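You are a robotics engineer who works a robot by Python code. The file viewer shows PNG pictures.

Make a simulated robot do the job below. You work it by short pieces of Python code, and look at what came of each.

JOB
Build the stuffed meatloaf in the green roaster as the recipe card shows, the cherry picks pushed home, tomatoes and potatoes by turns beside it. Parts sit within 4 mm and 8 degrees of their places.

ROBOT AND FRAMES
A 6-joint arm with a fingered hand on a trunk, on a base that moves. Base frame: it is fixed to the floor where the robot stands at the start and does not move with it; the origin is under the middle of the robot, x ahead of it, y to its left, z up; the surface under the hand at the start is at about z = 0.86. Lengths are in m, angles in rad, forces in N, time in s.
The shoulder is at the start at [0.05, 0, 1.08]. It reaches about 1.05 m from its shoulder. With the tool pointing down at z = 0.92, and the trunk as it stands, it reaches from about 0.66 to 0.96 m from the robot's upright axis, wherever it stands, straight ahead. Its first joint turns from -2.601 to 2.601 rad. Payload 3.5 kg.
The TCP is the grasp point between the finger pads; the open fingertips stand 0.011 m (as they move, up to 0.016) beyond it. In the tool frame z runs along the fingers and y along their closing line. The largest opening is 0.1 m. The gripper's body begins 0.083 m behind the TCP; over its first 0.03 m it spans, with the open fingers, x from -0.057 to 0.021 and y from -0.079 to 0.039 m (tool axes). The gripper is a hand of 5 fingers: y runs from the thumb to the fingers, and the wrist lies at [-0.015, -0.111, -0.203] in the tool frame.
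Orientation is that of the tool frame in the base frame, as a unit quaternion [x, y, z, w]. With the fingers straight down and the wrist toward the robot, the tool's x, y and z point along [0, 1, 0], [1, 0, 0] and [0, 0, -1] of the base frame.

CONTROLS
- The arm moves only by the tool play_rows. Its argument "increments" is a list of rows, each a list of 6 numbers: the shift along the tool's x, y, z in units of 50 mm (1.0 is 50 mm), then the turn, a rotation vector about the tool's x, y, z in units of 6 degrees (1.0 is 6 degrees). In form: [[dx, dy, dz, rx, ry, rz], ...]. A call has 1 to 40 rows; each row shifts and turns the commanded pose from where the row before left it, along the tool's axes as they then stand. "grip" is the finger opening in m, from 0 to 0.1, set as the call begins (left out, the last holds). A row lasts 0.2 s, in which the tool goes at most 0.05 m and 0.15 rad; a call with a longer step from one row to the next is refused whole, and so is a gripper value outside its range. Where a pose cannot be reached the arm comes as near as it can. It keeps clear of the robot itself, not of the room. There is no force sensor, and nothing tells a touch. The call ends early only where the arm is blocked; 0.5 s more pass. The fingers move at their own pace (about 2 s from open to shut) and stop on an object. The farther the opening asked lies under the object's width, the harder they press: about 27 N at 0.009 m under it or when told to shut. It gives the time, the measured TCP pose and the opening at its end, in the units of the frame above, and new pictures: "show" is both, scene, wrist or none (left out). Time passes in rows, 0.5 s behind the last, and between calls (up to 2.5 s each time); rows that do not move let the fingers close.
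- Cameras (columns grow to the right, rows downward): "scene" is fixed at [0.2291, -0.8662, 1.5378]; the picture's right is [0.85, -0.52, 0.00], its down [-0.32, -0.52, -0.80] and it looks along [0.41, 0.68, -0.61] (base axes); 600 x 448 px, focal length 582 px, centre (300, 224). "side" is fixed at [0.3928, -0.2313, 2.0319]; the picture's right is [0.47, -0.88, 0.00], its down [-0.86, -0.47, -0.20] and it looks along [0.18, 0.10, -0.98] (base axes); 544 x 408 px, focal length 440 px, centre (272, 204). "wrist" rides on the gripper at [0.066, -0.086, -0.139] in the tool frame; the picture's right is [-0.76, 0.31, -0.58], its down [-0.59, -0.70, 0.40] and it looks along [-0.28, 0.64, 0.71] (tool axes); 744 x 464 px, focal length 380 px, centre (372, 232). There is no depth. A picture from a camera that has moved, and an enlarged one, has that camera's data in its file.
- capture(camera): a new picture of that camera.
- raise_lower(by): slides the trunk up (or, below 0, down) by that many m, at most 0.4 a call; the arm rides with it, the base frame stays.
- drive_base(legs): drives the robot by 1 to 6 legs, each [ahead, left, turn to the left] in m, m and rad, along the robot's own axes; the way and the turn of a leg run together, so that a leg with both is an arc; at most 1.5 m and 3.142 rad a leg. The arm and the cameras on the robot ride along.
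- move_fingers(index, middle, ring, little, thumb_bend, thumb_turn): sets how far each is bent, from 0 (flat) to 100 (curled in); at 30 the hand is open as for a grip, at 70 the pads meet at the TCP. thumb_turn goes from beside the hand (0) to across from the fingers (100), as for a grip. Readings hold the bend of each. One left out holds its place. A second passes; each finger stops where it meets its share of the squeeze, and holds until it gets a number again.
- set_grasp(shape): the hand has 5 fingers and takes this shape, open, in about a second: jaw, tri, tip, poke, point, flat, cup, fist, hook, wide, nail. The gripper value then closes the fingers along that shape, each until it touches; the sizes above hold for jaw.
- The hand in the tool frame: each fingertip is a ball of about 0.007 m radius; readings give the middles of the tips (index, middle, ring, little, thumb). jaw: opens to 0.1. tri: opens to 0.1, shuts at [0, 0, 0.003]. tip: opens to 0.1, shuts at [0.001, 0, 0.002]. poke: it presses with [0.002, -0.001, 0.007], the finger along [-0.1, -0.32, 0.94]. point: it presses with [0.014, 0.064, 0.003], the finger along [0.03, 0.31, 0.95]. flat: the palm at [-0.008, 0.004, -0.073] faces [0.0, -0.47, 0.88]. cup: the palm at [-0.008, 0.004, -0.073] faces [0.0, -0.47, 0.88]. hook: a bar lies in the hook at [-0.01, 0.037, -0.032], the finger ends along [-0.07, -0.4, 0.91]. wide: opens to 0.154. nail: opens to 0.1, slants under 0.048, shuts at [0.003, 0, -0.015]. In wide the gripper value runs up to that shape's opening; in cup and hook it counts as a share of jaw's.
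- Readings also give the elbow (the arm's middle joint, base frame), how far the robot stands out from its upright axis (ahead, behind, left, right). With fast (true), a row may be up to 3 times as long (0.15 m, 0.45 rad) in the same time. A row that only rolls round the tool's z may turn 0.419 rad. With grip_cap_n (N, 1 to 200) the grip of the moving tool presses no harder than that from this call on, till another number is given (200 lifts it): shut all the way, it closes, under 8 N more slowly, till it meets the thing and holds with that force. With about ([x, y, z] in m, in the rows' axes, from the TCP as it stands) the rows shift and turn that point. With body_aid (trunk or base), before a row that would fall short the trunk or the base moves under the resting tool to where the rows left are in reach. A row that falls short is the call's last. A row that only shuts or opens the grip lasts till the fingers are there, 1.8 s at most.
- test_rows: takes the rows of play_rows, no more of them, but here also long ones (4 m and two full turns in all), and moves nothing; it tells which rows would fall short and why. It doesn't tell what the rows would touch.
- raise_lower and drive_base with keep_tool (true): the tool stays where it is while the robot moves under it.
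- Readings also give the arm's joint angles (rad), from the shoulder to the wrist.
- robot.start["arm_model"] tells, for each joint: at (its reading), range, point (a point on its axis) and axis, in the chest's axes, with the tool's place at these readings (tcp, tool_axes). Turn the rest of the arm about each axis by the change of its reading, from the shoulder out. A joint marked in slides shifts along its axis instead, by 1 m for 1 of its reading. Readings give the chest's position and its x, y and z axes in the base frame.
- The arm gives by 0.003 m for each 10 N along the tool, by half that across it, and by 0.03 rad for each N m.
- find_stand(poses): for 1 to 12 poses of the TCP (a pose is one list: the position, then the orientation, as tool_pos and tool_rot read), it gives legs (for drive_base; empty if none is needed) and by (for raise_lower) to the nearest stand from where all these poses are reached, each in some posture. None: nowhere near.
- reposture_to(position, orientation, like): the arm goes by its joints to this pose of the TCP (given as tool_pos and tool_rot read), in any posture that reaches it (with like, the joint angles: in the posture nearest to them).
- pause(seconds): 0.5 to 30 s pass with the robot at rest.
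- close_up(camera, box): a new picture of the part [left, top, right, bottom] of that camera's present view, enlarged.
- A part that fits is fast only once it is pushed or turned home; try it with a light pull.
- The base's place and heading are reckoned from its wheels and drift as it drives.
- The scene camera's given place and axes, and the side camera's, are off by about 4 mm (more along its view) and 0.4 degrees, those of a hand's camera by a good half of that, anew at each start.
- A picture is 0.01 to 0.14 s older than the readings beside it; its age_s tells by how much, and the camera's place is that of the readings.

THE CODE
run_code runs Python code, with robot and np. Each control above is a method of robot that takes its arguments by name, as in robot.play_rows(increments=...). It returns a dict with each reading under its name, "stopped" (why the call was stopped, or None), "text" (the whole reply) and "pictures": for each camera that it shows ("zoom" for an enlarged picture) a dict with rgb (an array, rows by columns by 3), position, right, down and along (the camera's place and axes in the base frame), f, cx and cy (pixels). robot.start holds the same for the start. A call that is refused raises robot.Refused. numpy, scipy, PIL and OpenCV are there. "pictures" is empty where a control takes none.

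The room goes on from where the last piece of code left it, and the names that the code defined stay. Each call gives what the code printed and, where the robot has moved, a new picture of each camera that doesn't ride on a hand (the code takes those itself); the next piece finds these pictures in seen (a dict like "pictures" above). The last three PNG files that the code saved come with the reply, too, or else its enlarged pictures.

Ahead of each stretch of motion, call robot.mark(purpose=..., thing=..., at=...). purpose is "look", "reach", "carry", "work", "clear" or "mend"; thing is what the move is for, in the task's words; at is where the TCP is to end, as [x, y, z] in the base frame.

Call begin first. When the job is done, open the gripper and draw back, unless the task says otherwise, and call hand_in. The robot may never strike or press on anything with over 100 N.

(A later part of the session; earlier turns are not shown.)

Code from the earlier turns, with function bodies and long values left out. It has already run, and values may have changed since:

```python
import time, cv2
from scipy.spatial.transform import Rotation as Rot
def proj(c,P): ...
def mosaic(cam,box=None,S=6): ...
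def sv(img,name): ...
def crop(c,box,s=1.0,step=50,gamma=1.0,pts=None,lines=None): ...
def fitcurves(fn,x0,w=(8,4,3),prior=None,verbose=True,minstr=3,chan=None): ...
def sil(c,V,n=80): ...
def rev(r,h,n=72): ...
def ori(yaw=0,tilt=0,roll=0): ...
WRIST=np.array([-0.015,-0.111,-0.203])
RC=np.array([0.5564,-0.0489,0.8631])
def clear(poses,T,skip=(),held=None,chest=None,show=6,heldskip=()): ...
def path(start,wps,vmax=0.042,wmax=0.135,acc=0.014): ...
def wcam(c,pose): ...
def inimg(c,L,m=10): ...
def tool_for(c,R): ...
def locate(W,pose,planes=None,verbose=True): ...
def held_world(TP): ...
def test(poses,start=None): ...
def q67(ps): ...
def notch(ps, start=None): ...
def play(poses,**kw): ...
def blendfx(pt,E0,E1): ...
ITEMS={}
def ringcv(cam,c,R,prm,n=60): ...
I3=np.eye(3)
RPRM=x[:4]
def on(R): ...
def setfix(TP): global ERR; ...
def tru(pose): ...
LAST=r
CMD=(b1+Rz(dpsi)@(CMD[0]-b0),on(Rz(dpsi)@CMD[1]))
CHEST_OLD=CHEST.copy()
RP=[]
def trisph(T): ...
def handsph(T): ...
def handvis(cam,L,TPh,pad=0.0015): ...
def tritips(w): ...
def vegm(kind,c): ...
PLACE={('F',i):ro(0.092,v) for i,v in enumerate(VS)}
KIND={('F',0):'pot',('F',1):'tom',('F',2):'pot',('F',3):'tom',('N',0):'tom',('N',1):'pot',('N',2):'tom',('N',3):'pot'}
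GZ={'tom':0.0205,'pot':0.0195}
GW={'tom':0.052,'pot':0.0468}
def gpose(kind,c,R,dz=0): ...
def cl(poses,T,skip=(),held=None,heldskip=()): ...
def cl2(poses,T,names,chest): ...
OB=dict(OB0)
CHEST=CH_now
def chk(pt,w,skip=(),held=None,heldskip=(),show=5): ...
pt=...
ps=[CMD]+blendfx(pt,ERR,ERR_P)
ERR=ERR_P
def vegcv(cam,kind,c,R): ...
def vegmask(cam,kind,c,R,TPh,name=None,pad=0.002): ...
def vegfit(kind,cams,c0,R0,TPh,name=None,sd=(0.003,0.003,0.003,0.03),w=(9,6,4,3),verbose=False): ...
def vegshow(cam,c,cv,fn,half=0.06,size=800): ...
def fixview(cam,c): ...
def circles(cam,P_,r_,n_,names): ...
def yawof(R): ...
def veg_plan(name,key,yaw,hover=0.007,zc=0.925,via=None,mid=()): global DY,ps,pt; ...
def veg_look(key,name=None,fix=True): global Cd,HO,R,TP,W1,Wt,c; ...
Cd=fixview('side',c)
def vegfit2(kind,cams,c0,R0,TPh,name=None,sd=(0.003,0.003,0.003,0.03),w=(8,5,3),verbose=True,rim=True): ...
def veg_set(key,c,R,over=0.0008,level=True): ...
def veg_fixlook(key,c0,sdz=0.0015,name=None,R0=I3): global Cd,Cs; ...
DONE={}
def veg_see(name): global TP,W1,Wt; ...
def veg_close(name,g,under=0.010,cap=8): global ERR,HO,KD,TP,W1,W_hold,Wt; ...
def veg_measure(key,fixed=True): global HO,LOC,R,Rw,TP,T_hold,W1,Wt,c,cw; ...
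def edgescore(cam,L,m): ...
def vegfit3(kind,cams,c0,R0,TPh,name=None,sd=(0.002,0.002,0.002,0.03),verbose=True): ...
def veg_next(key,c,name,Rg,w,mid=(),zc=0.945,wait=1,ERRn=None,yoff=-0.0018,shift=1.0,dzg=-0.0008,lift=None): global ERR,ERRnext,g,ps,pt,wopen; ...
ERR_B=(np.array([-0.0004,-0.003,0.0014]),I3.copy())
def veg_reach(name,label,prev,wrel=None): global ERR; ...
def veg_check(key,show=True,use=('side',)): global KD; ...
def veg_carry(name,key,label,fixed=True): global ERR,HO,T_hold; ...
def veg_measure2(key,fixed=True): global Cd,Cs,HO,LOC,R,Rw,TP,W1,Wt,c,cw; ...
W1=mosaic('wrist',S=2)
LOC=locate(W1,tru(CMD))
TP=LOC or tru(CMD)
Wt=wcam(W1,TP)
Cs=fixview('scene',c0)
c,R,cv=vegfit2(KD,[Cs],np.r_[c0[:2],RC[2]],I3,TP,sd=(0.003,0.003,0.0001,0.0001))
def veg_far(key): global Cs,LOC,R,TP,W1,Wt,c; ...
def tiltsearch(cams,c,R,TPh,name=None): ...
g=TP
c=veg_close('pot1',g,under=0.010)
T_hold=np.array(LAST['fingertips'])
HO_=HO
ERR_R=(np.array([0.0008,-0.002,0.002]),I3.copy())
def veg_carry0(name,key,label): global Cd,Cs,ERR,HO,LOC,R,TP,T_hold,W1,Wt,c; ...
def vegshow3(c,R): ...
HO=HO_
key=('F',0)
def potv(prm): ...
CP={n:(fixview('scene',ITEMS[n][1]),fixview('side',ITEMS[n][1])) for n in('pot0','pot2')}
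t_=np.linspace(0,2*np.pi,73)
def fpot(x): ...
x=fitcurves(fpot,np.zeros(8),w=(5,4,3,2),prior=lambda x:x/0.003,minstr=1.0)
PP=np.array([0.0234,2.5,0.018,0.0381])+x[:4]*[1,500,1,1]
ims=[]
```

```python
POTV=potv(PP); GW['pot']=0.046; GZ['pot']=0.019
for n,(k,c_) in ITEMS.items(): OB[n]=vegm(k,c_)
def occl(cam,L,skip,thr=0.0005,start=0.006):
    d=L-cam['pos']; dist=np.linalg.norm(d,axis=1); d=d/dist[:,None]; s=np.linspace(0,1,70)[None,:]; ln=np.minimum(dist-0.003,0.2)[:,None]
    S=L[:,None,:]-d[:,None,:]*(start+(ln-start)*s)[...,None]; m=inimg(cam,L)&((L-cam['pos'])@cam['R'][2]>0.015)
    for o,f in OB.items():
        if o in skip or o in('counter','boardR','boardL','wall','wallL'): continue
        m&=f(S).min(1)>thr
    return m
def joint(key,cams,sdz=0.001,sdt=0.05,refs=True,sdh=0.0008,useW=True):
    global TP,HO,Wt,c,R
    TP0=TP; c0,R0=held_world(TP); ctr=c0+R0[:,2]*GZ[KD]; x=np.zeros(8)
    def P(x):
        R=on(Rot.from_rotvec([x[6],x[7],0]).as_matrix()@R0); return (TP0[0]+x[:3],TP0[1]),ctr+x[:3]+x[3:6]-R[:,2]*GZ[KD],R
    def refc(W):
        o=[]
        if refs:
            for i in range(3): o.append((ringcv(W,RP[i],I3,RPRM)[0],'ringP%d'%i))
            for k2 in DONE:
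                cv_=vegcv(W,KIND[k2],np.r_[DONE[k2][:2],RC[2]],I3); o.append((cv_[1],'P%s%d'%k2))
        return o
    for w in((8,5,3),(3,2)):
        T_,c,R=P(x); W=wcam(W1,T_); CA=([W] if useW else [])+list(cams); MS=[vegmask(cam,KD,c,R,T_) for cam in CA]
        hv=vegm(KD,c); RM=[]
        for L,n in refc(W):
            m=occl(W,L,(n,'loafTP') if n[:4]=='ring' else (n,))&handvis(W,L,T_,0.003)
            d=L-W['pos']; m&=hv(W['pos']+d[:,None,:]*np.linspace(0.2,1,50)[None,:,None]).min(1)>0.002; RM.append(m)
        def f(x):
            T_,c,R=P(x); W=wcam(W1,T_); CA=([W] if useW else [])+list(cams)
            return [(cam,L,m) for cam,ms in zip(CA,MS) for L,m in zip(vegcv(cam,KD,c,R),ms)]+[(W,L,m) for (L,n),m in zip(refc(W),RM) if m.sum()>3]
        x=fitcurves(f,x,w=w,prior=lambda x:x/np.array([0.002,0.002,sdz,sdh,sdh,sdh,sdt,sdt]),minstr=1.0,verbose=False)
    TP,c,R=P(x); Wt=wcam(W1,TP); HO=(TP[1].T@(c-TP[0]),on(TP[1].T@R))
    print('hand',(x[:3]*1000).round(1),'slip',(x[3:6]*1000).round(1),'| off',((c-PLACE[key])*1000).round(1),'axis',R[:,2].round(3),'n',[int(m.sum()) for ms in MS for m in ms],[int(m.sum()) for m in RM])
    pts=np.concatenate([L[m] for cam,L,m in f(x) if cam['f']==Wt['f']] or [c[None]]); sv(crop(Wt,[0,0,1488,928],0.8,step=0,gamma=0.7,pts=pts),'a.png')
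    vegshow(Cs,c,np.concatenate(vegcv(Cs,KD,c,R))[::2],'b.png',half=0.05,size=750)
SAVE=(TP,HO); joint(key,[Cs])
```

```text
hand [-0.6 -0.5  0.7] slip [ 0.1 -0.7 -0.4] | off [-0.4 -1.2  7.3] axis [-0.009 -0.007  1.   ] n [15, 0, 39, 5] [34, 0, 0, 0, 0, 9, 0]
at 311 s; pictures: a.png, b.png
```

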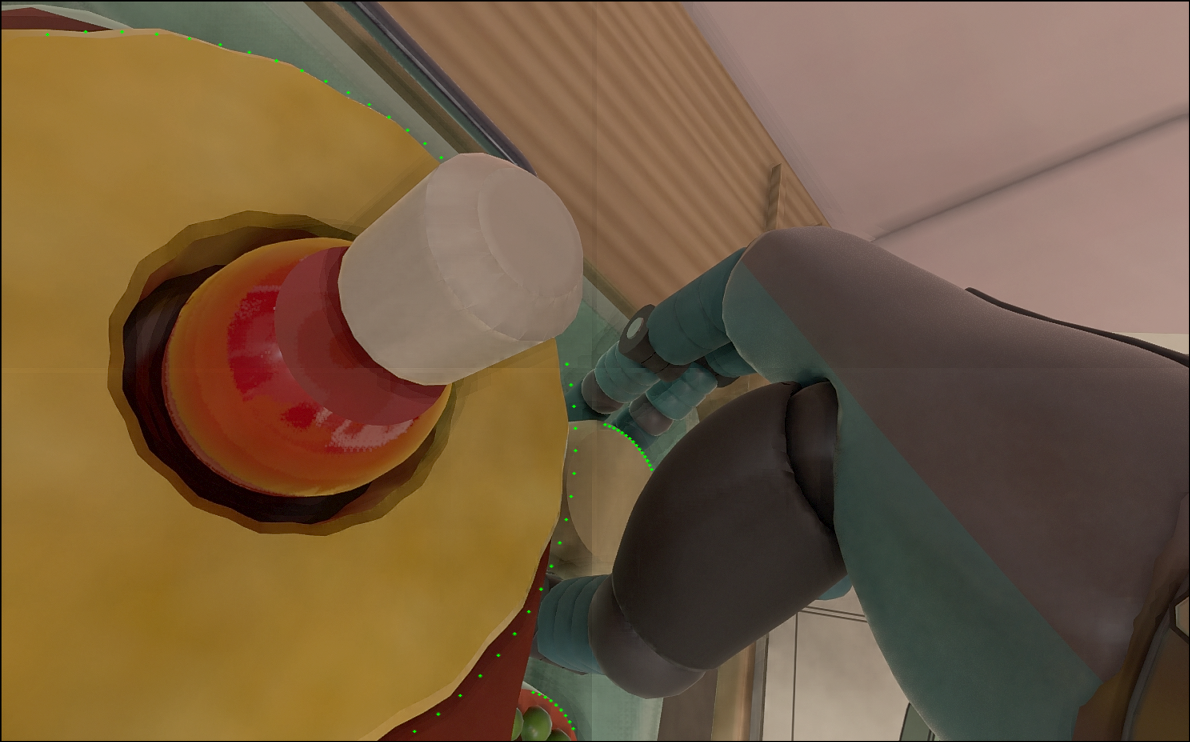

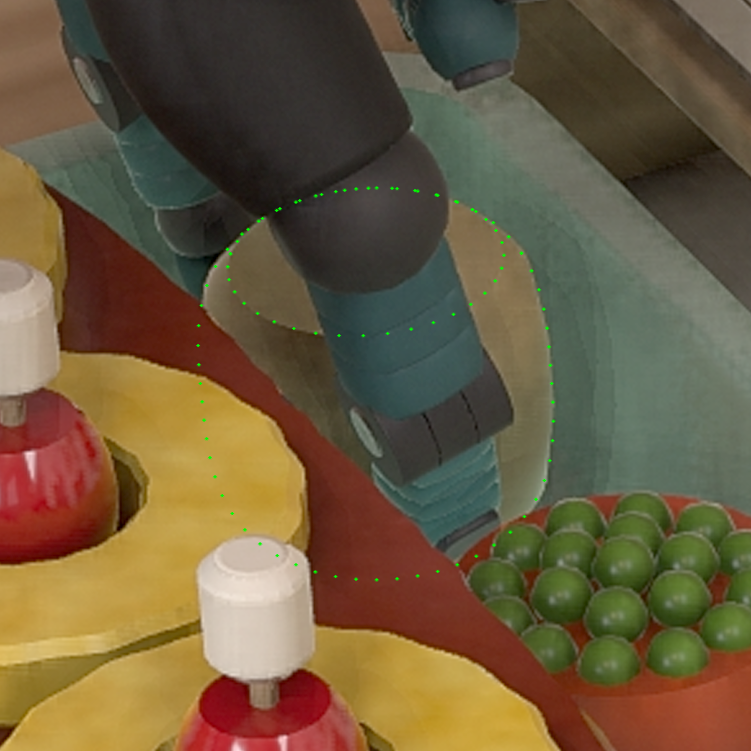

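```python
print(clear([(TP[0]+PLACE[key]-c,TP[1])],np.array(LAST['fingertips']),show=6))
def relook(key,cams=('scene',),**kw):
    global W1,LOC,TP,Wt,Cs,Cd
    W1=mosaic('wrist',S=2); LOC=locate(W1,tru(CMD)); TP=LOC or tru(CMD); Wt=wcam(W1,TP); c0,R0=held_world(TP); print('by hand pose: off',((c0-PLACE[key])*1000).round(1))
    Cs=fixview('scene',c0); Cd=fixview('side',c0); joint(key,[{'scene':Cs,'side':Cd}[n] for n in cams],**kw)
setfix(TP); veg_set(key,PLACE[key]+[-0.0002,-0.0008,0.0072],I3,over=0.0007); relook(key)
```

```text
loafTP 7.7 (th@0); card 7.8 (lf@0); PF1 8.7 (th@0); pickP0 10.1 (cam@0); roaster 10.7 (ff@0); pickP1 12.6 (cam@0)
t 312.4 stopped None | read [0.6471 0.0601 0.888 ] read-cmd mm [-1.6 -4.9  5.1] deg [ 0.   -0.02 -0.06] | w 0.0362 tri bend [56.0, 56.0, 100.0, 100.0, 54.0, 100.0]
  q [-0.272, 1.583, 0.0, 0.278, 0.555, -1.176, -1.333] chest [-0.1741, -0.2527, 1.0803] base [-0.1742, -0.2512, 0.003]
  tips [[0.0093, 0.0245, 0.0036], [-0.009, 0.0234, 0.0041], [-0.0232, -0.0186, -0.0512], [-0.0316, -0.0171, -0.058], [0.0, -0.0305, 0.0025]]
too few 0
by hand pose: off [-0.2 -0.4 -0.6]
hand [-0.1 -0.3  0.4] slip [0.4 0.1 0.2] | off [ 0.1 -0.7  0. ] axis [-0.008  0.001  1.   ] n [9, 0, 31, 5] [26, 0, 0, 0, 0, 5, 0]
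at 312 s; pictures: scene, side, a.png, b.png
```

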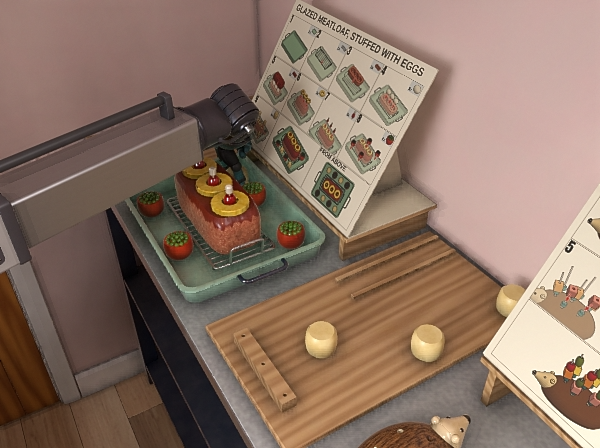

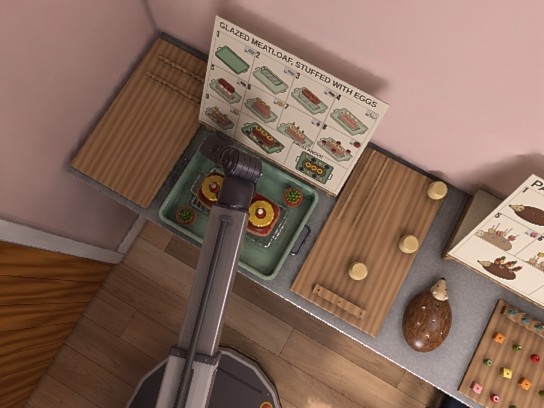

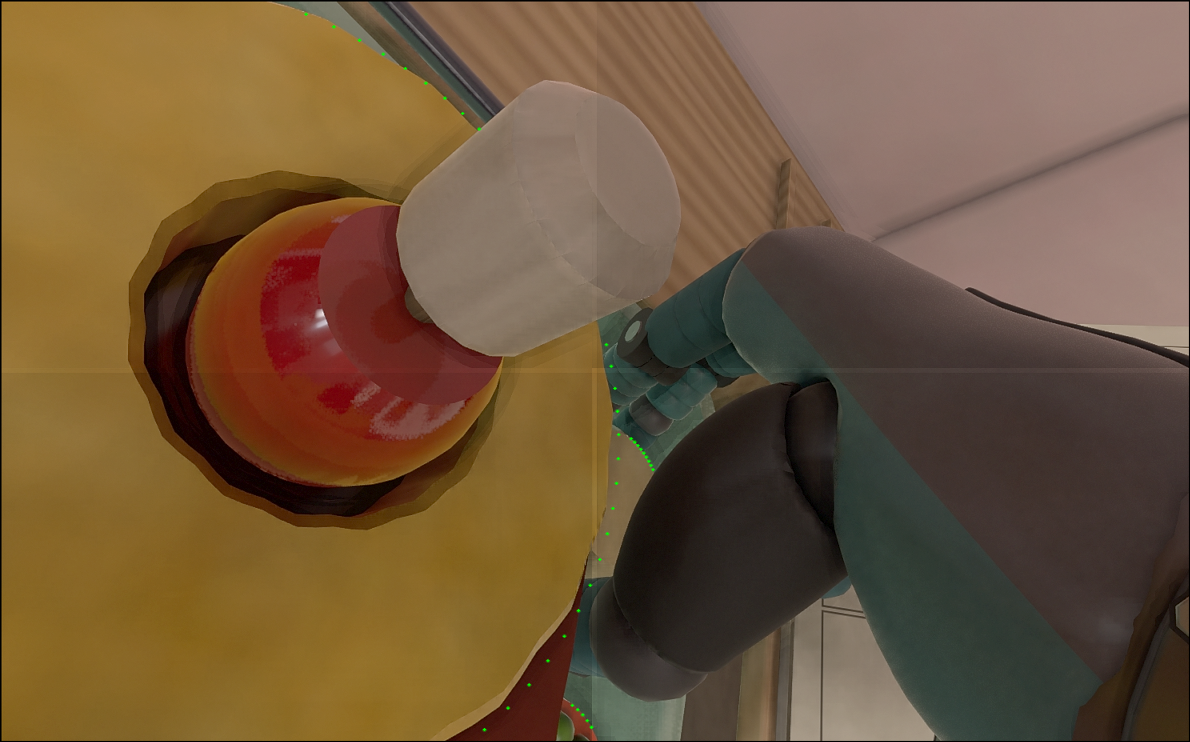

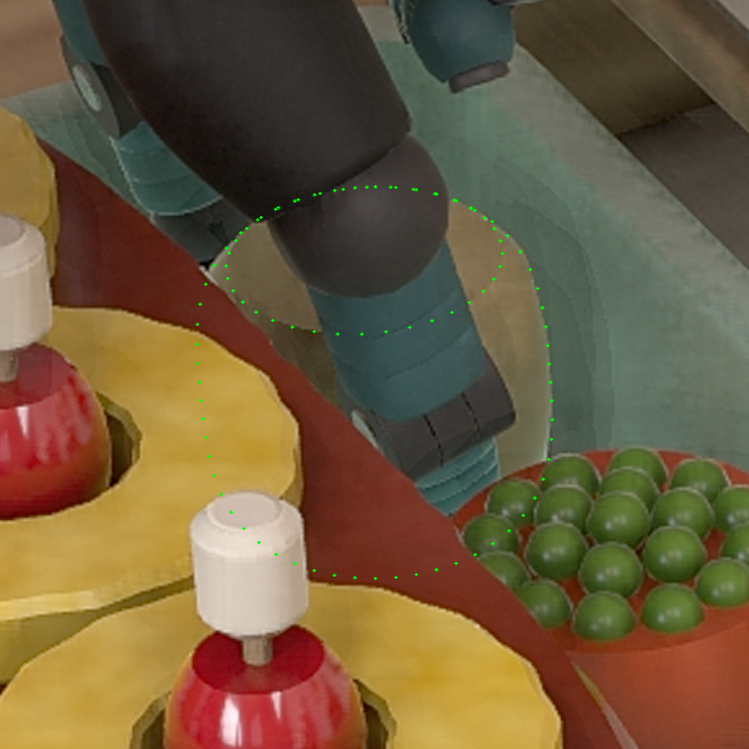

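```python
def pot_out(key,c,wrel,shift=0.0,zc=0.94,lift=(0,0,0)):
    global pto,pso,E_out
    OB['P%s%d'%key]=vegm(KIND[key],[c[0],c[1],RC[2]]); DONE[key]=c
    p0,R0=TP; p1=p0+R0[:,1]*shift
    pto=[(p0,R0)]*2+path((p0,R0),[(p1+[0,0,0.006],R0,0.005,0.02),(np.array([p1[0],p1[1],zc])+lift,R0,0,0.028)],acc=0.012)
    chk(pto[1:],wrel,skip=('boardR','counter'),show=7)
    E_out=(TP[0]-CMD[0],on(TP[1]@CMD[1].T)); pso=blendfx(pto,E_out,E_out); print(notch(pso),test(pso))
def pot_to(name,Rg,w,mid=(),zc=0.95,ERRn=None,yoff=-0.0018,dzg=-0.0005):
    global pt,ps,g,wopen,ERRnext
    wopen=w; ERRnext=ERRn or ERR_B; k,c1=ITEMS[name]; g=gpose(k,c1,Rg,dzg); g=(g[0]-Rg[:,1]*yoff,Rg)
    pt=path(pto[-1],list(mid)+[(np.array([g[0][0],g[0][1],zc]),Rg,0.028),(g[0],Rg,0,0.02)],acc=0.012); chk([pto[-1]]+pt,w,skip=('boardR','counter'),show=7)
    ps=blendfx(pt,E_out,ERRnext); print(notch(ps,pso[-1]),test(ps,pso[-1]))
def pot_reach(name,label,prev,wrel):
    global ERR
    robot.mark(purpose='clear',thing=prev+': let go and rise out of the row',at=[float(v) for v in pto[-1][0]])
    play(pso,grip=wrel)
    robot.mark(purpose='reach',thing=label,at=[float(v) for v in g[0]])
    play(ps,grip=wopen); ERR=ERRnext
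    return veg_see(name)
print('potato in tool',(TP[1].T@(c+[0,0,0.019]-TP[0])).round(4))
pot_out(key,c,0.054,zc=0.945)
pot_to('pot2',ori(52,-12,0),0.064,mid=[(np.array([0.65,-0.25,0.958]),ori(76,-12,0),0.08)],zc=0.953)
```

```text
potato in tool [-0.0016 -0.0026  0.0043]
rows 6 | PF0 2.0 (th@0); PF1 5.8 (th@0); roaster 8.2 (ff@0); loafTP 8.5 (th@0); card 9.9 (lf@0); pickP0 12.1 (cam@0); pickP1 13.6 (cam@0)
(np.float64(0.307), 6) ([], 'every row is in reach')
rows 20 | pot2 7.7 (th@37); card 23.2 (mf@20); loafTP 26.6 (th@0); PF1 28.1 (th@3); PF3 34.5 (th@11); PF0 34.7 (ff@3); ringP0 35.3 (th@0)
(np.float64(0.18), 9) ([], 'every row is in reach')
at 312 s; pictures: scene, side
```

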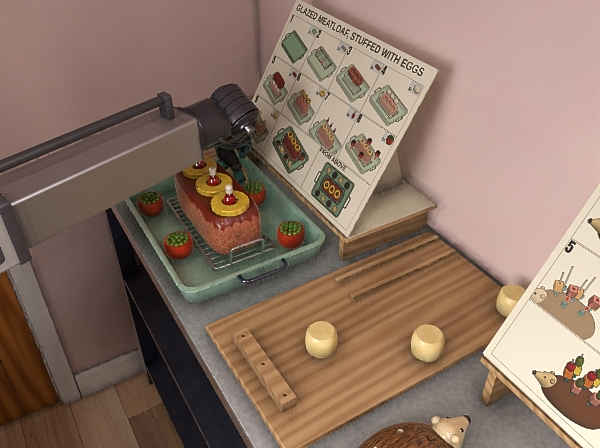

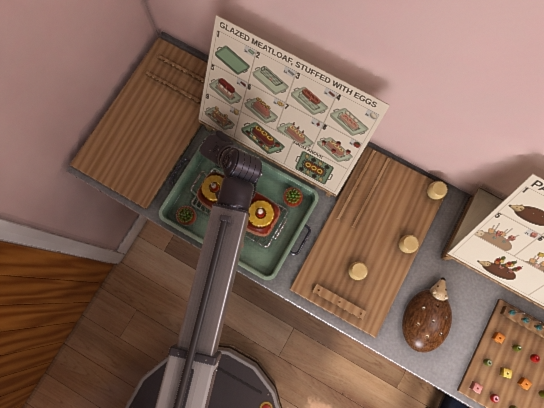

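```python
c=pot_reach('pot2','second potato','first potato',0.0545); veg_check(('F',1),False); veg_check(('F',0))
```

```text
t 315.0 stopped None | read [0.6484 0.0612 0.9473] read-cmd mm [-0.3 -3.8  5.4] deg [-0.13 -0.12  0.04] | w 0.0556 tri bend [48.0, 48.0, 94.0, 96.0, 48.0, 100.0]
  q [-0.272, 1.662, 0.0, 0.283, 0.538, -1.243, -1.29] chest [-0.174, -0.2526, 1.0803] base [-0.1743, -0.2512, 0.003]
  tips [[0.0098, 0.0337, 0.0036], [-0.0093, 0.0343, 0.0045], [-0.0247, -0.0178, -0.0412], [-0.0331, -0.0158, -0.0491], [0.0, -0.0354, 0.0031]]
t 319.7 stopped None | read [ 0.6776 -0.487   0.8953] read-cmd mm [-2.2 -4.9  3.6] deg [ 0.23 -0.1  -0.12] | w 0.0644 tri bend [44.0, 45.0, 94.0, 96.0, 44.0, 100.0]
  q [0.408, 1.592, 0.0, 0.295, 0.606, -1.269, -1.468] chest [-0.1746, -0.2553, 1.0802] base [-0.1743, -0.2512, 0.003]
  tips [[0.009, 0.0389, 0.0037], [-0.0091, 0.0383, 0.0046], [-0.0247, -0.0178, -0.0412], [-0.0331, -0.0158, -0.0491], [0.0004, -0.04, 0.0029]]
too few 0
fit [-0.0007  0.     -0.     -0.0043  0.0041] n 87 med 0.24
item shift mm [-0.7  0.  -0. ] | widest level in tool [ 0.0004 -0.0022  0.0029]
('F', 1) tom off place mm [ 0.2 -0.   0. ] [147]
('F', 0) pot off place mm [-0.2 -0.8  0. ] [148]
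at 320 s; pictures: scene, side, a.png, b.png, c.png
```

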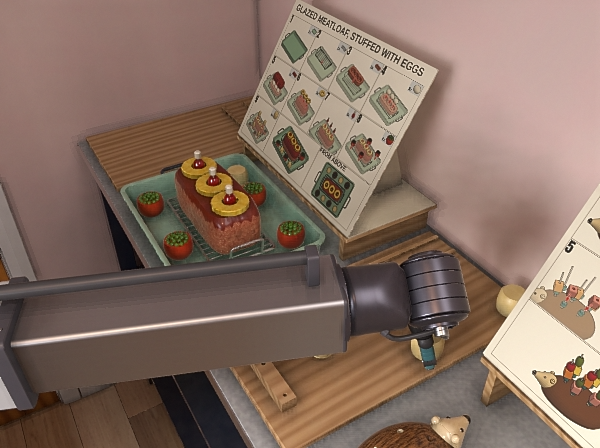

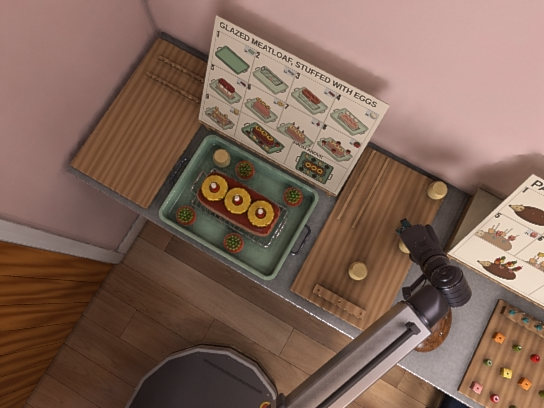

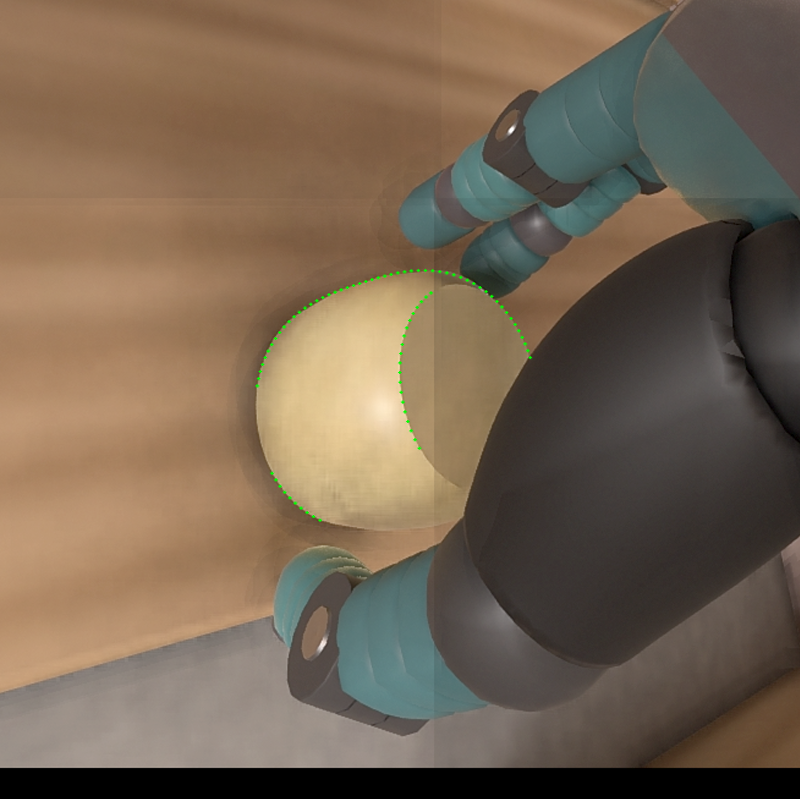

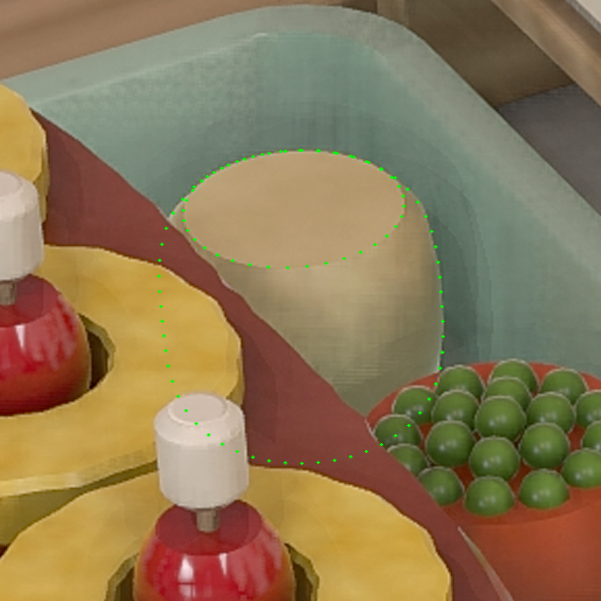

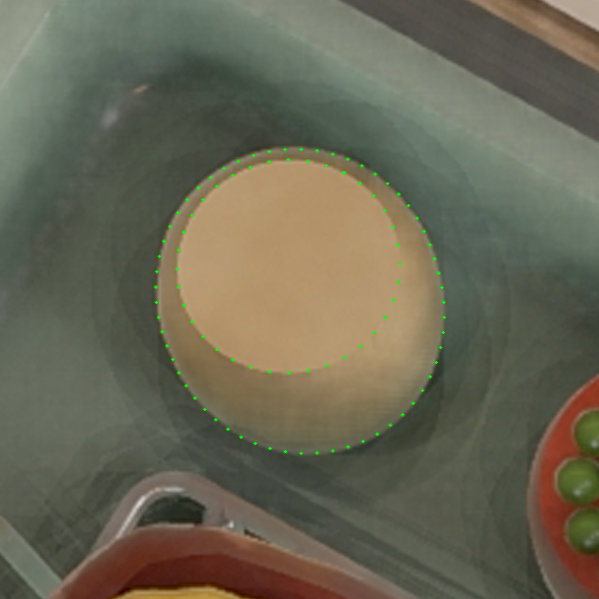

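```python
veg_check(('F',1),False); veg_check(('F',3),False); veg_check(('N',2),False); veg_check(('N',0),False)
T=np.array(LAST['fingertips']); C_,r_,n_=handsph(T); W0=wcam(W1,(np.zeros(3),I3))
sv(crop(W0,[520,380,900,900],2.2,step=40,gamma=0.7,lines=circles(W0,C_,r_,n_,('th','ff'))),'a.png')
print(C_[[i for i,n in enumerate(n_) if n=='th']].round(4),r_[[i for i,n in enumerate(n_) if n=='th']].round(4))
P_=TP[0]+C_@TP[1].T; Cs=fixview('scene',c); vegshow(Cs,c,[], 'b.png',half=0.05)
u=proj(Cs,(c+[0,0,0.02])[None])[0]; sv(crop(Cs,[u[0]-200,u[1]-200,u[0]+200,u[1]+200],2.2,step=40,gamma=0.7,lines=circles(Cs,P_,r_,n_,('th',))),'b.png')
```

```text
('F', 1) tom off place mm [ 0.2 -0.   0. ] [147]
('F', 3) tom off place mm [ 0.5  0.  -0. ] [147]
('N', 2) tom off place mm [-0.2  0.4  0. ] [148]
('N', 0) tom off place mm [-0.5 -2.1  0. ] [147]
[[ 0.008  -0.036  -0.088 ]
 [ 0.007  -0.0375 -0.076 ]
 [ 0.006  -0.0391 -0.064 ]
 [ 0.005  -0.0406 -0.052 ]
 [ 0.005  -0.0406 -0.052 ]
 [ 0.004  -0.0418 -0.0407]
 [ 0.0031 -0.0429 -0.0295]
 [ 0.0021 -0.0441 -0.0182]
 [ 0.0021 -0.0441 -0.0182]
 [ 0.0016 -0.0427 -0.0112]
 [ 0.001  -0.0414 -0.0041]
 [ 0.0004 -0.04    0.0029]] [0.015  0.0143 0.0137 0.013  0.011  0.011  0.011  0.011  0.0095 0.0088 0.0082 0.0075]
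at 320 s; pictures: a.png, b.png
```

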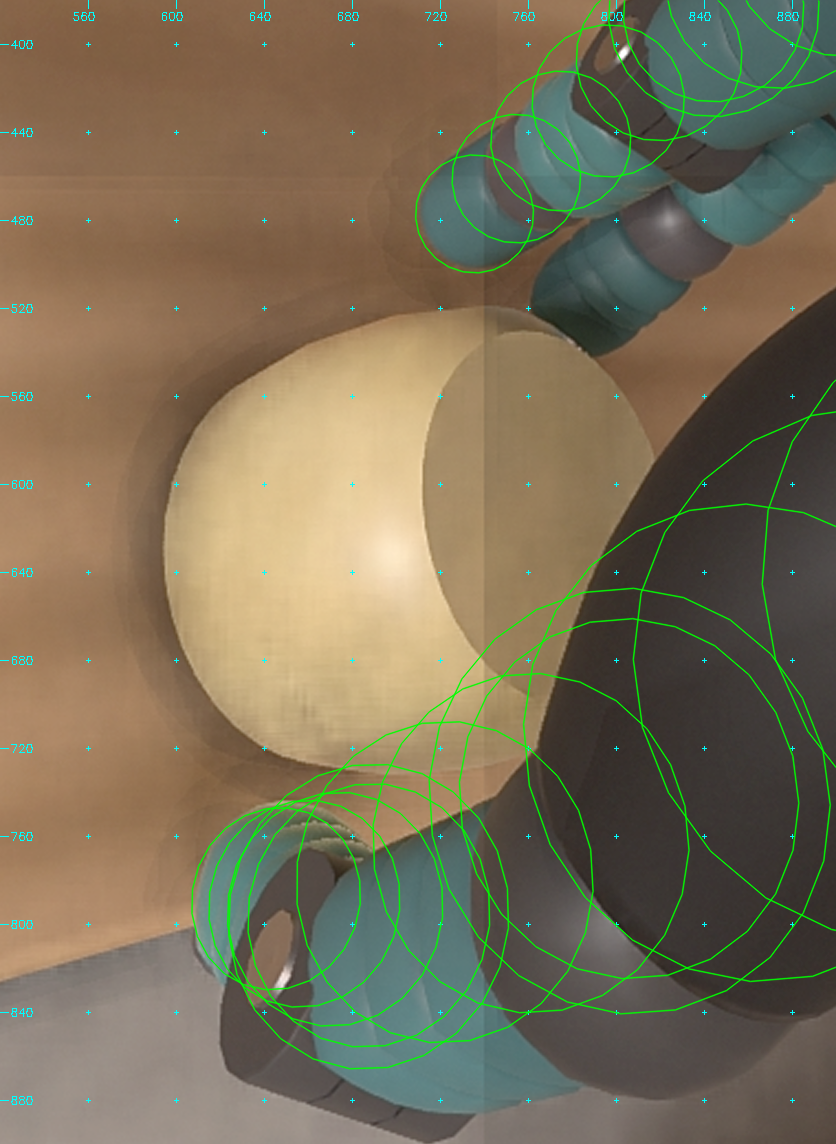

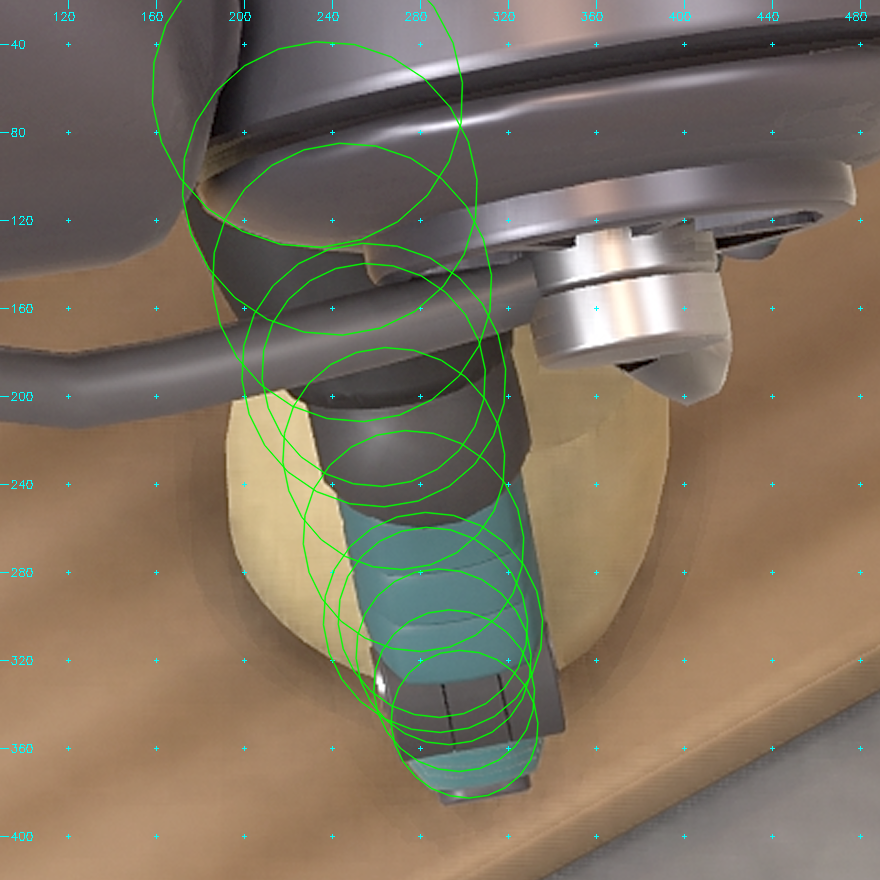

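```python
def ray(cam,uv):
    d=cam['R'].T@np.array([(uv[0]-cam['cx'])/cam['f'],(uv[1]-cam['cy'])/cam['f'],1.0]); return cam['pos'],d/np.linalg.norm(d)
def tri2(a,b):
    A=np.stack([a[1],-b[1]],1); t=np.linalg.lstsq(A,b[0]-a[0],rcond=None)[0]; p,q=a[0]+t[0]*a[1],b[0]+t[1]*b[1]; return (p+q)/2,np.linalg.norm(p-q)
Wt=wcam(W1,TP); p,e=tri2(ray(Wt,(645,815)),ray(Cs,(263,330))); pl=TP[1].T@(p-TP[0]); print(pl.round(4),e, T[4])
for uv in((668,768),(622,865),(645,815)):
    o,d=ray(W0,uv); print((o+d*(pl[0]-o[0])/d[0]).round(4))
for uv in((775,810),(610,805),(622,825)):
    o,d=ray(W0,uv); print([(o+d*(xx-o[0])/d[0]).round(4) for xx in(0.0,0.002,0.004)])
p,e=tri2(ray(Wt,(800,805)),ray(Cs,(283,218))); print('MCP ball',(TP[1].T@(p-TP[0])).round(4),e)
```

```text
[ 0.0076 -0.0501 -0.0166] 0.00011945652143247362 [ 0.0004 -0.04    0.0029]
[ 0.0076 -0.0421 -0.0185]
[ 0.0076 -0.058  -0.0155]
[ 0.0076 -0.05   -0.0167]
[array([ 0.    , -0.0476, -0.042 ]), array([ 0.002 , -0.0487, -0.045 ]), array([ 0.004 , -0.0499, -0.0479])]
[array([ 0.    , -0.0421,  0.0172]), array([ 0.002 , -0.0434,  0.0124]), array([ 0.004 , -0.0447,  0.0076])]
[array([ 0.    , -0.0468,  0.0077]), array([ 0.002 , -0.048 ,  0.0032]), array([ 0.004 , -0.0491, -0.0013])]
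MCP ball [ 0.0006 -0.0473 -0.0493] 0.0012541790761602734
at 320 s; pictures: none, as the robot has not moved
```

```python
Wh=wcam(W_hold,(np.zeros(3),I3)); sv(crop(Wh,[560,660,800,900],3.5,step=20,gamma=0.7),'a.png')
```

```text
at 320 s; pictures: a.png
```

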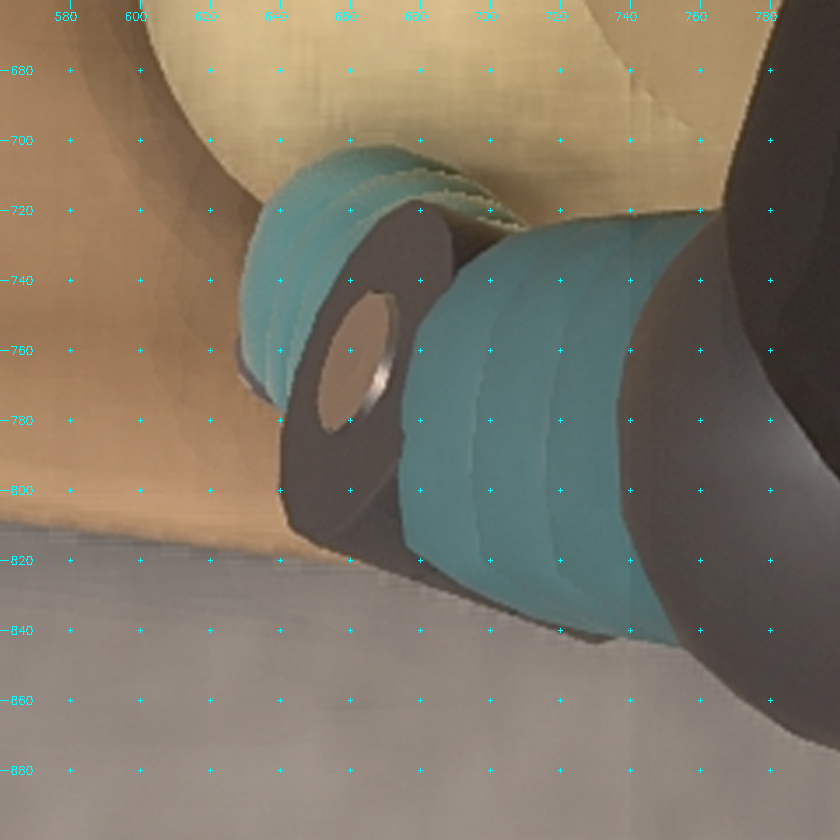

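```python
o,d=ray(Wh,(662,763)); ip2=o+d*(0.0076-o[0])/d[0]; print(ip2.round(4))
IPa=np.array([-0.0501+0.040,-0.0166-0.0029]); IPb=np.array([ip2[1]+0.0297,ip2[2]-0.0025]); print(IPa,IPb)
trisph_old=trisph
def trisph(T):
    C,r,nm=trisph_old(T); keep=np.array([n!='th' for n in nm]); C=list(C[keep]); r=list(r[keep]); nm=[n for n in nm if n!='th']
    s=(T[4,1]+0.040)/0.0103; off=IPa+(IPb-IPa)*s; IP=np.array([-0.0005,T[4,1]+off[0],T[4,2]+off[1]]); MC=np.array([0.001,-0.0473+0.005*s,-0.0493]); tb=np.array([0.008,-0.036,-0.088])
    def add(a,b,r0,r1,n=4):
        for t in np.linspace(0,1,n): C.append(a*(1-t)+b*t); r.append(r0*(1-t)+r1*t); nm.append('th')
    add(tb,MC,0.015,0.012); add(MC,IP,0.011,0.0085); add(IP,T[4],0.0085,0.0075); add(IP+[0.005,0,0],IP-[0.005,0,0],0.0084,0.0084,3)
    return np.array(C),np.array(r),nm
def reltips(w,yo):   # hand opened to w with the potato at tool y=yo, as seen from the potato
    return tritips(w)
def placesearch(key,yaws,tilts,rolls,w=0.053,yo=-0.002,top=8,chest=None):
    global OB,CHEST
    OBs=OB; chs=CHEST; OB={o:f for o,f in OB.items() if o in('roaster','card','rack','loafB','loafTP') or o.startswith(('ringP','pickP','PF','PN'))}
    if chest is not None: CHEST=chest
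    res=[]
    def pose(a): R_=ori(*a); p,_=gpose('pot',PLACE[key],R_); return p-R_[:,1]*yo,R_
    for a in[(y,t,r) for y in yaws for t in tilts for r in rolls]:
        P_=pose(a); dist=np.linalg.norm(P_[0]+P_[1]@WRIST-CHEST-[0.0505,0,0])
        if not 0.487<dist<0.80: continue
        o=cl([P_],tritips(w)); res.append((min((v+0.002 if n[:2] in('PF','PN') else v) for n,v in o.items()),a,dist))
    res.sort(reverse=True)
    for r_ in res[:top]+[x for x in res if x[1][2]==0][:2]:
        P_=pose(r_[1]); print(key,r_[1],'d %.3f'%r_[2],q67([P_])[0][[5,6]].round(2),'notch',notch([P_],P_)[0],'|',clear([P_],tritips(w),skip=('counter',),show=5))
    OB=OBs; CHEST=chs
placesearch(('F',2),range(70,116,5),(-6,-9,-12,-15),(0,-3,-6,-9,-12))
placesearch(('N',3),range(70,116,5),(-18,-22,-25,-28),(3,0,-3,-6),top=3)
placesearch(('N',1),range(-115,-64,5),(5,10,15),(0,-3,-6,-9),top=4,chest=CHEST_OLD)
```

```text
[ 0.0076 -0.0408 -0.0154]
[-0.0101 -0.0195] [-0.01106995 -0.01786339]
('F', 2) (75, -12, 0) d 0.718 [-1.21 -1.39] notch 0.306 | PF1 2.3 (ff@0); PF3 2.5 (th@0); card 5.8 (lf@0); loafTP 5.8 (th@0); roaster 8.4 (mf@0)
('F', 2) (70, -9, -3) d 0.716 [-1.19 -1.32] notch 0.346 | PF3 2.0 (th@0); card 3.6 (lf@0); PF1 3.9 (ff@0); loafTP 5.6 (th@0); roaster 6.2 (mf@0)
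('F', 2) (70, -12, 0) d 0.710 [-1.16 -1.31] notch 0.383 | PF1 2.0 (ff@0); loafTP 3.6 (th@0); PF3 4.3 (th@0); card 5.4 (lf@0); roaster 5.7 (mf@0)
('F', 2) (80, -15, 0) d 0.716 [-1.21 -1.51] notch 0.362 | PF3 1.5 (th@0); PF1 3.0 (ff@0); loafTP 4.3 (th@0); card 9.7 (lf@0); ringP2 9.8 (th@0)
('F', 2) (80, -12, 0) d 0.726 [-1.26 -1.48] notch 0.299 | PF3 1.2 (th@0); PF1 3.1 (ff@0); card 6.5 (lf@0); loafTP 8.3 (th@0); roaster 11.0 (th@0)
('F', 2) (80, -9, 0) d 0.736 [-1.3  -1.45] notch 0.237 | PF3 0.9 (th@0); card 3.3 (lf@0); PF1 3.4 (ff@0); roaster 11.0 (th@0); loafTP 12.4 (th@0)
('F', 2) (85, -15, 0) d 0.724 [-1.27 -1.59] notch 0.357 | PF3 0.7 (th@0); PF1 4.0 (mf@0); loafTP 7.0 (th@0); card 10.6 (lf@0); roaster 11.0 (th@0)
('F', 2) (75, -9, 0) d 0.728 [-1.25 -1.37] notch 0.268 | PF3 2.0 (th@0); PF1 2.6 (ff@0); card 2.7 (lf@0); roaster 8.3 (mf@0); loafTP 9.8 (th@0)
('F', 2) (75, -12, 0) d 0.718 [-1.21 -1.39] notch 0.306 | PF1 2.3 (ff@0); PF3 2.5 (th@0); card 5.8 (lf@0); loafTP 5.8 (th@0); roaster 8.4 (mf@0)
('F', 2) (70, -12, 0) d 0.710 [-1.16 -1.31] notch 0.383 | PF1 2.0 (ff@0); loafTP 3.6 (th@0); PF3 4.3 (th@0); card 5.4 (lf@0); roaster 5.7 (mf@0)
('N', 3) (85, -25, 0) d 0.502 [-1.17 -1.79] notch 0.629 | PN2 4.0 (mf@0); roaster 5.0 (th@0); loafTP 12.3 (lf@0); rack 15.6 (mf@0); loafB 25.2 (mf@0)
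('N', 3) (85, -22, 0) d 0.512 [-1.22 -1.76] notch 0.536 | PN2 4.1 (mf@0); roaster 5.0 (th@0); loafTP 8.9 (lf@0); rack 15.4 (mf@0); loafB 25.1 (mf@0)
('N', 3) (85, -28, 0) d 0.492 [-1.13 -1.83] notch 0.717 | PN2 3.8 (mf@0); roaster 5.0 (th@0); loafTP 15.7 (lf@0); rack 15.9 (mf@0); loafB 25.3 (mf@0)
('N', 3) (85, -25, 0) d 0.502 [-1.17 -1.79] notch 0.629 | PN2 4.0 (mf@0); roaster 5.0 (th@0); loafTP 12.3 (lf@0); rack 15.6 (mf@0); loafB 25.2 (mf@0)
('N', 3) (85, -22, 0) d 0.512 [-1.22 -1.76] notch 0.536 | PN2 4.1 (mf@0); roaster 5.0 (th@0); loafTP 8.9 (lf@0); rack 15.4 (mf@0); loafB 25.1 (mf@0)
('N', 1) (-70, 5, 0) d 0.524 [-1.71  1.89] notch 0.287 | PN2 1.5 (mf@0); PN0 2.4 (th@0); roaster 4.6 (th@0); rack 7.6 (ff@0); loafTP 10.0 (ff@0)
('N', 1) (-70, 10, -3) d 0.512 [-1.67  1.97] notch 0.328 | PN0 1.8 (th@0); PN2 1.8 (mf@0); roaster 2.8 (th@0); rack 9.5 (ff@0); loafTP 14.9 (ff@0)
('N', 1) (-70, 5, -3) d 0.528 [-1.73  1.9 ] notch 0.268 | PN0 0.8 (th@0); PN2 2.8 (mf@0); roaster 4.1 (th@0); rack 8.8 (ff@0); loafTP 11.1 (ff@0)
('N', 1) (-70, 10, 0) d 0.507 [-1.65  1.95] notch 0.351 | PN2 0.6 (mf@0); roaster 3.1 (th@0); PN0 3.5 (th@0); rack 8.1 (ff@0); loafTP 13.7 (ff@0)
('N', 1) (-70, 5, 0) d 0.524 [-1.71  1.89] notch 0.287 | PN2 1.5 (mf@0); PN0 2.4 (th@0); roaster 4.6 (th@0); rack 7.6 (ff@0); loafTP 10.0 (ff@0)
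('N', 1) (-70, 10, 0) d 0.507 [-1.65  1.95] notch 0.351 | PN2 0.6 (mf@0); roaster 3.1 (th@0); PN0 3.5 (th@0); rack 8.1 (ff@0); loafTP 13.7 (ff@0)
at 320 s; pictures: none, as the robot has not moved
```

```python
g=(TP[0]+TP[1]@[0.0007,-0.0005,0],TP[1])
c=veg_close('pot2',g,under=0.009); T_hold=np.array(LAST['fingertips']); HO_=HO
ERR_R=(np.array([0.0003,-0.0018,0.002]),I3.copy())
HO=(HO_[0]+[0,-0.0005,0],HO_[1]); veg_plan('pot2',('F',2),76,zc=0.93,hover=0.014,mid=[((0.648,-0.27,0.935),0.9,0.06)]); HO=HO_
for p,R_ in pt: print((p+R_@HO[0]).round(3),end=' ')
```

```text
t 321.4 stopped None | read [ 0.6773 -0.4863  0.8954] read-cmd mm [-1.7 -4.3  3.7] deg [ 0.23 -0.1  -0.12] | w 0.039 tri bend [56.0, 56.0, 99.0, 100.0, 53.0, 100.0]
  q [0.408, 1.592, 0.0, 0.293, 0.606, -1.267, -1.468] chest [-0.1746, -0.2553, 1.0802] base [-0.1743, -0.2512, 0.003]
  tips [[0.0076, 0.0244, 0.0037], [-0.0079, 0.0259, 0.0039], [-0.0226, -0.019, -0.0501], [-0.0311, -0.0183, -0.0602], [-0.0002, -0.0304, 0.0033]]
too few 0
fit [-0.0009 -0.0007 -0.     -0.008   0.005 ] n 86 med 0.24
shift mm [-0.9 -0.7 -0. ] axis [0.005 0.008 1.   ] | widest level in tool [-0.0004 -0.0024  0.0031] tips mid [-0.0002 -0.0026  0.0036]
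rows 18 | H:roaster 10.5 (held@33); PF1 11.1 (ff@33); H:rack 12.0 (held@33); loafTP 12.0 (th@33); roaster 12.7 (mf@33); PF3 13.9 (th@33); card 15.5 (lf@33); ringP2 17.6 (th@33)
(np.float64(0.181), 9) ([], 'every row is in reach')
[ 0.678 -0.488  0.877] [ 0.678 -0.488  0.893] [ 0.678 -0.485  0.915] [ 0.675 -0.469  0.929] [ 0.672 -0.446  0.931] [ 0.668 -0.414  0.932] [ 0.663 -0.375  0.933] [ 0.657 -0.335  0.934] [ 0.652 -0.295  0.934] [ 0.649 -0.255  0.934] [ 0.648 -0.214  0.933] [ 0.648 -0.174  0.932] [ 0.648 -0.138  0.931] [ 0.648 -0.112  0.93 ] [ 0.648 -0.093  0.92 ] [ 0.648 -0.087  0.899] [ 0.648 -0.087  0.883] [ 0.648 -0.087  0.877]
at 321 s; pictures: scene, side, a.png
```

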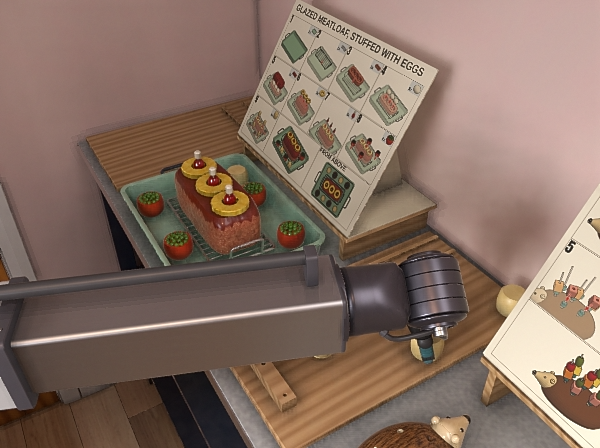

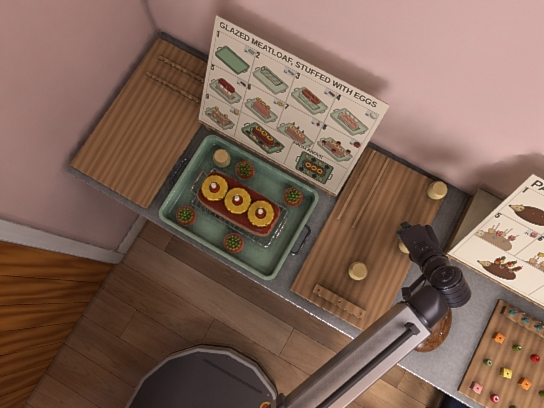

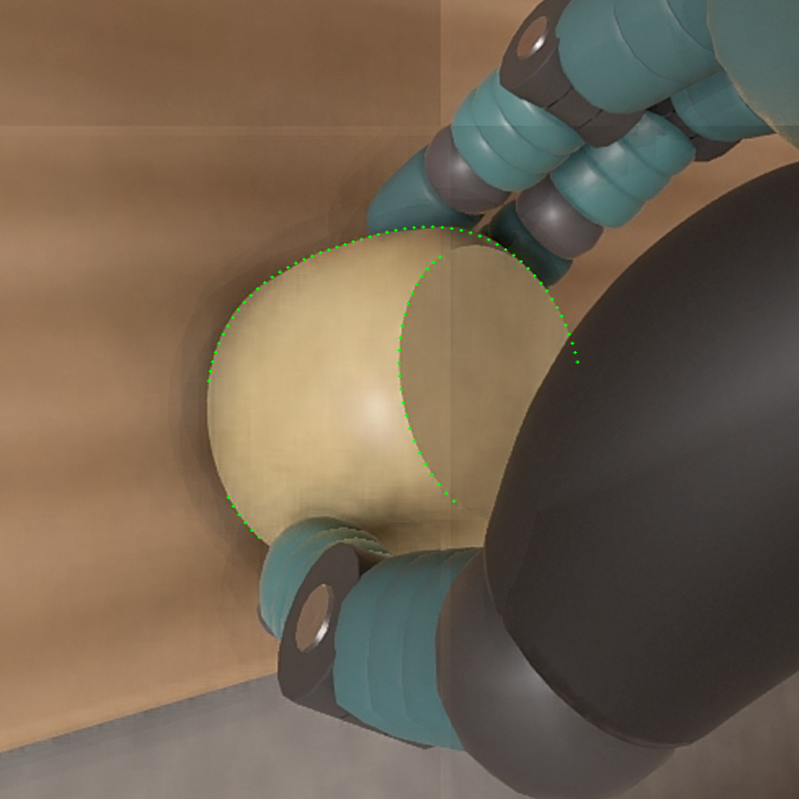

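```python
HO=(HO_[0]+[0,-0.0005,0],HO_[1]); veg_plan('pot2',('F',2),76,zc=0.936,hover=0.014,mid=[((0.648,-0.27,0.938),0.9,0.06)]); HO=HO_
key=('F',2); veg_carry0('pot2',key,'second potato: between the tomatoes of the far row'); joint(key,[Cs])
```

```text
rows 18 | H:roaster 10.5 (held@33); PF1 11.1 (ff@33); H:rack 12.0 (held@33); loafTP 12.0 (th@33); roaster 12.7 (mf@33); PF3 13.9 (th@33); card 15.5 (lf@33); ringP2 17.6 (th@33)
(np.float64(0.175), 9) ([], 'every row is in reach')
t 326.3 stopped None | read [ 0.645  -0.0883  0.8989] read-cmd mm [-1.9 -5.3  1.9] deg [ 0.24  0.06 -0.3 ] | w 0.0357 tri bend [55.0, 55.0, 97.0, 99.0, 53.0, 100.0]
  q [-0.084, 1.599, 0.0, 0.237, 0.581, -1.23, -1.4] chest [-0.1734, -0.2541, 1.0799] base [-0.1743, -0.2512, 0.003]
  tips [[0.0096, 0.0246, 0.0047], [-0.0088, 0.0247, 0.005], [-0.023, -0.0181, -0.0469], [-0.0323, -0.0155, -0.0543], [0.0001, -0.0312, 0.0034]]
tips moved -0.6499999999999996
located n 56 med px 0.04 true-pose mm [-0.3 -1.8 -1.6] deg [ 0.18 -0.04 -0.26]
by hand pose: off [-0.3 -1.8 12.4] [0.001 0.006 1.   ]
hand [-0.1 -0.3  0.4] slip [ 1.3  0.7 -2.2] | off [ 2.3 -2.  10.7] axis [-0.075  0.034  0.997] n [21, 6, 43, 11] [3, 20, 53, 0, 0, 7, 9, 41]
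at 326 s; pictures: scene, side, c.png, a.png, b.png
```

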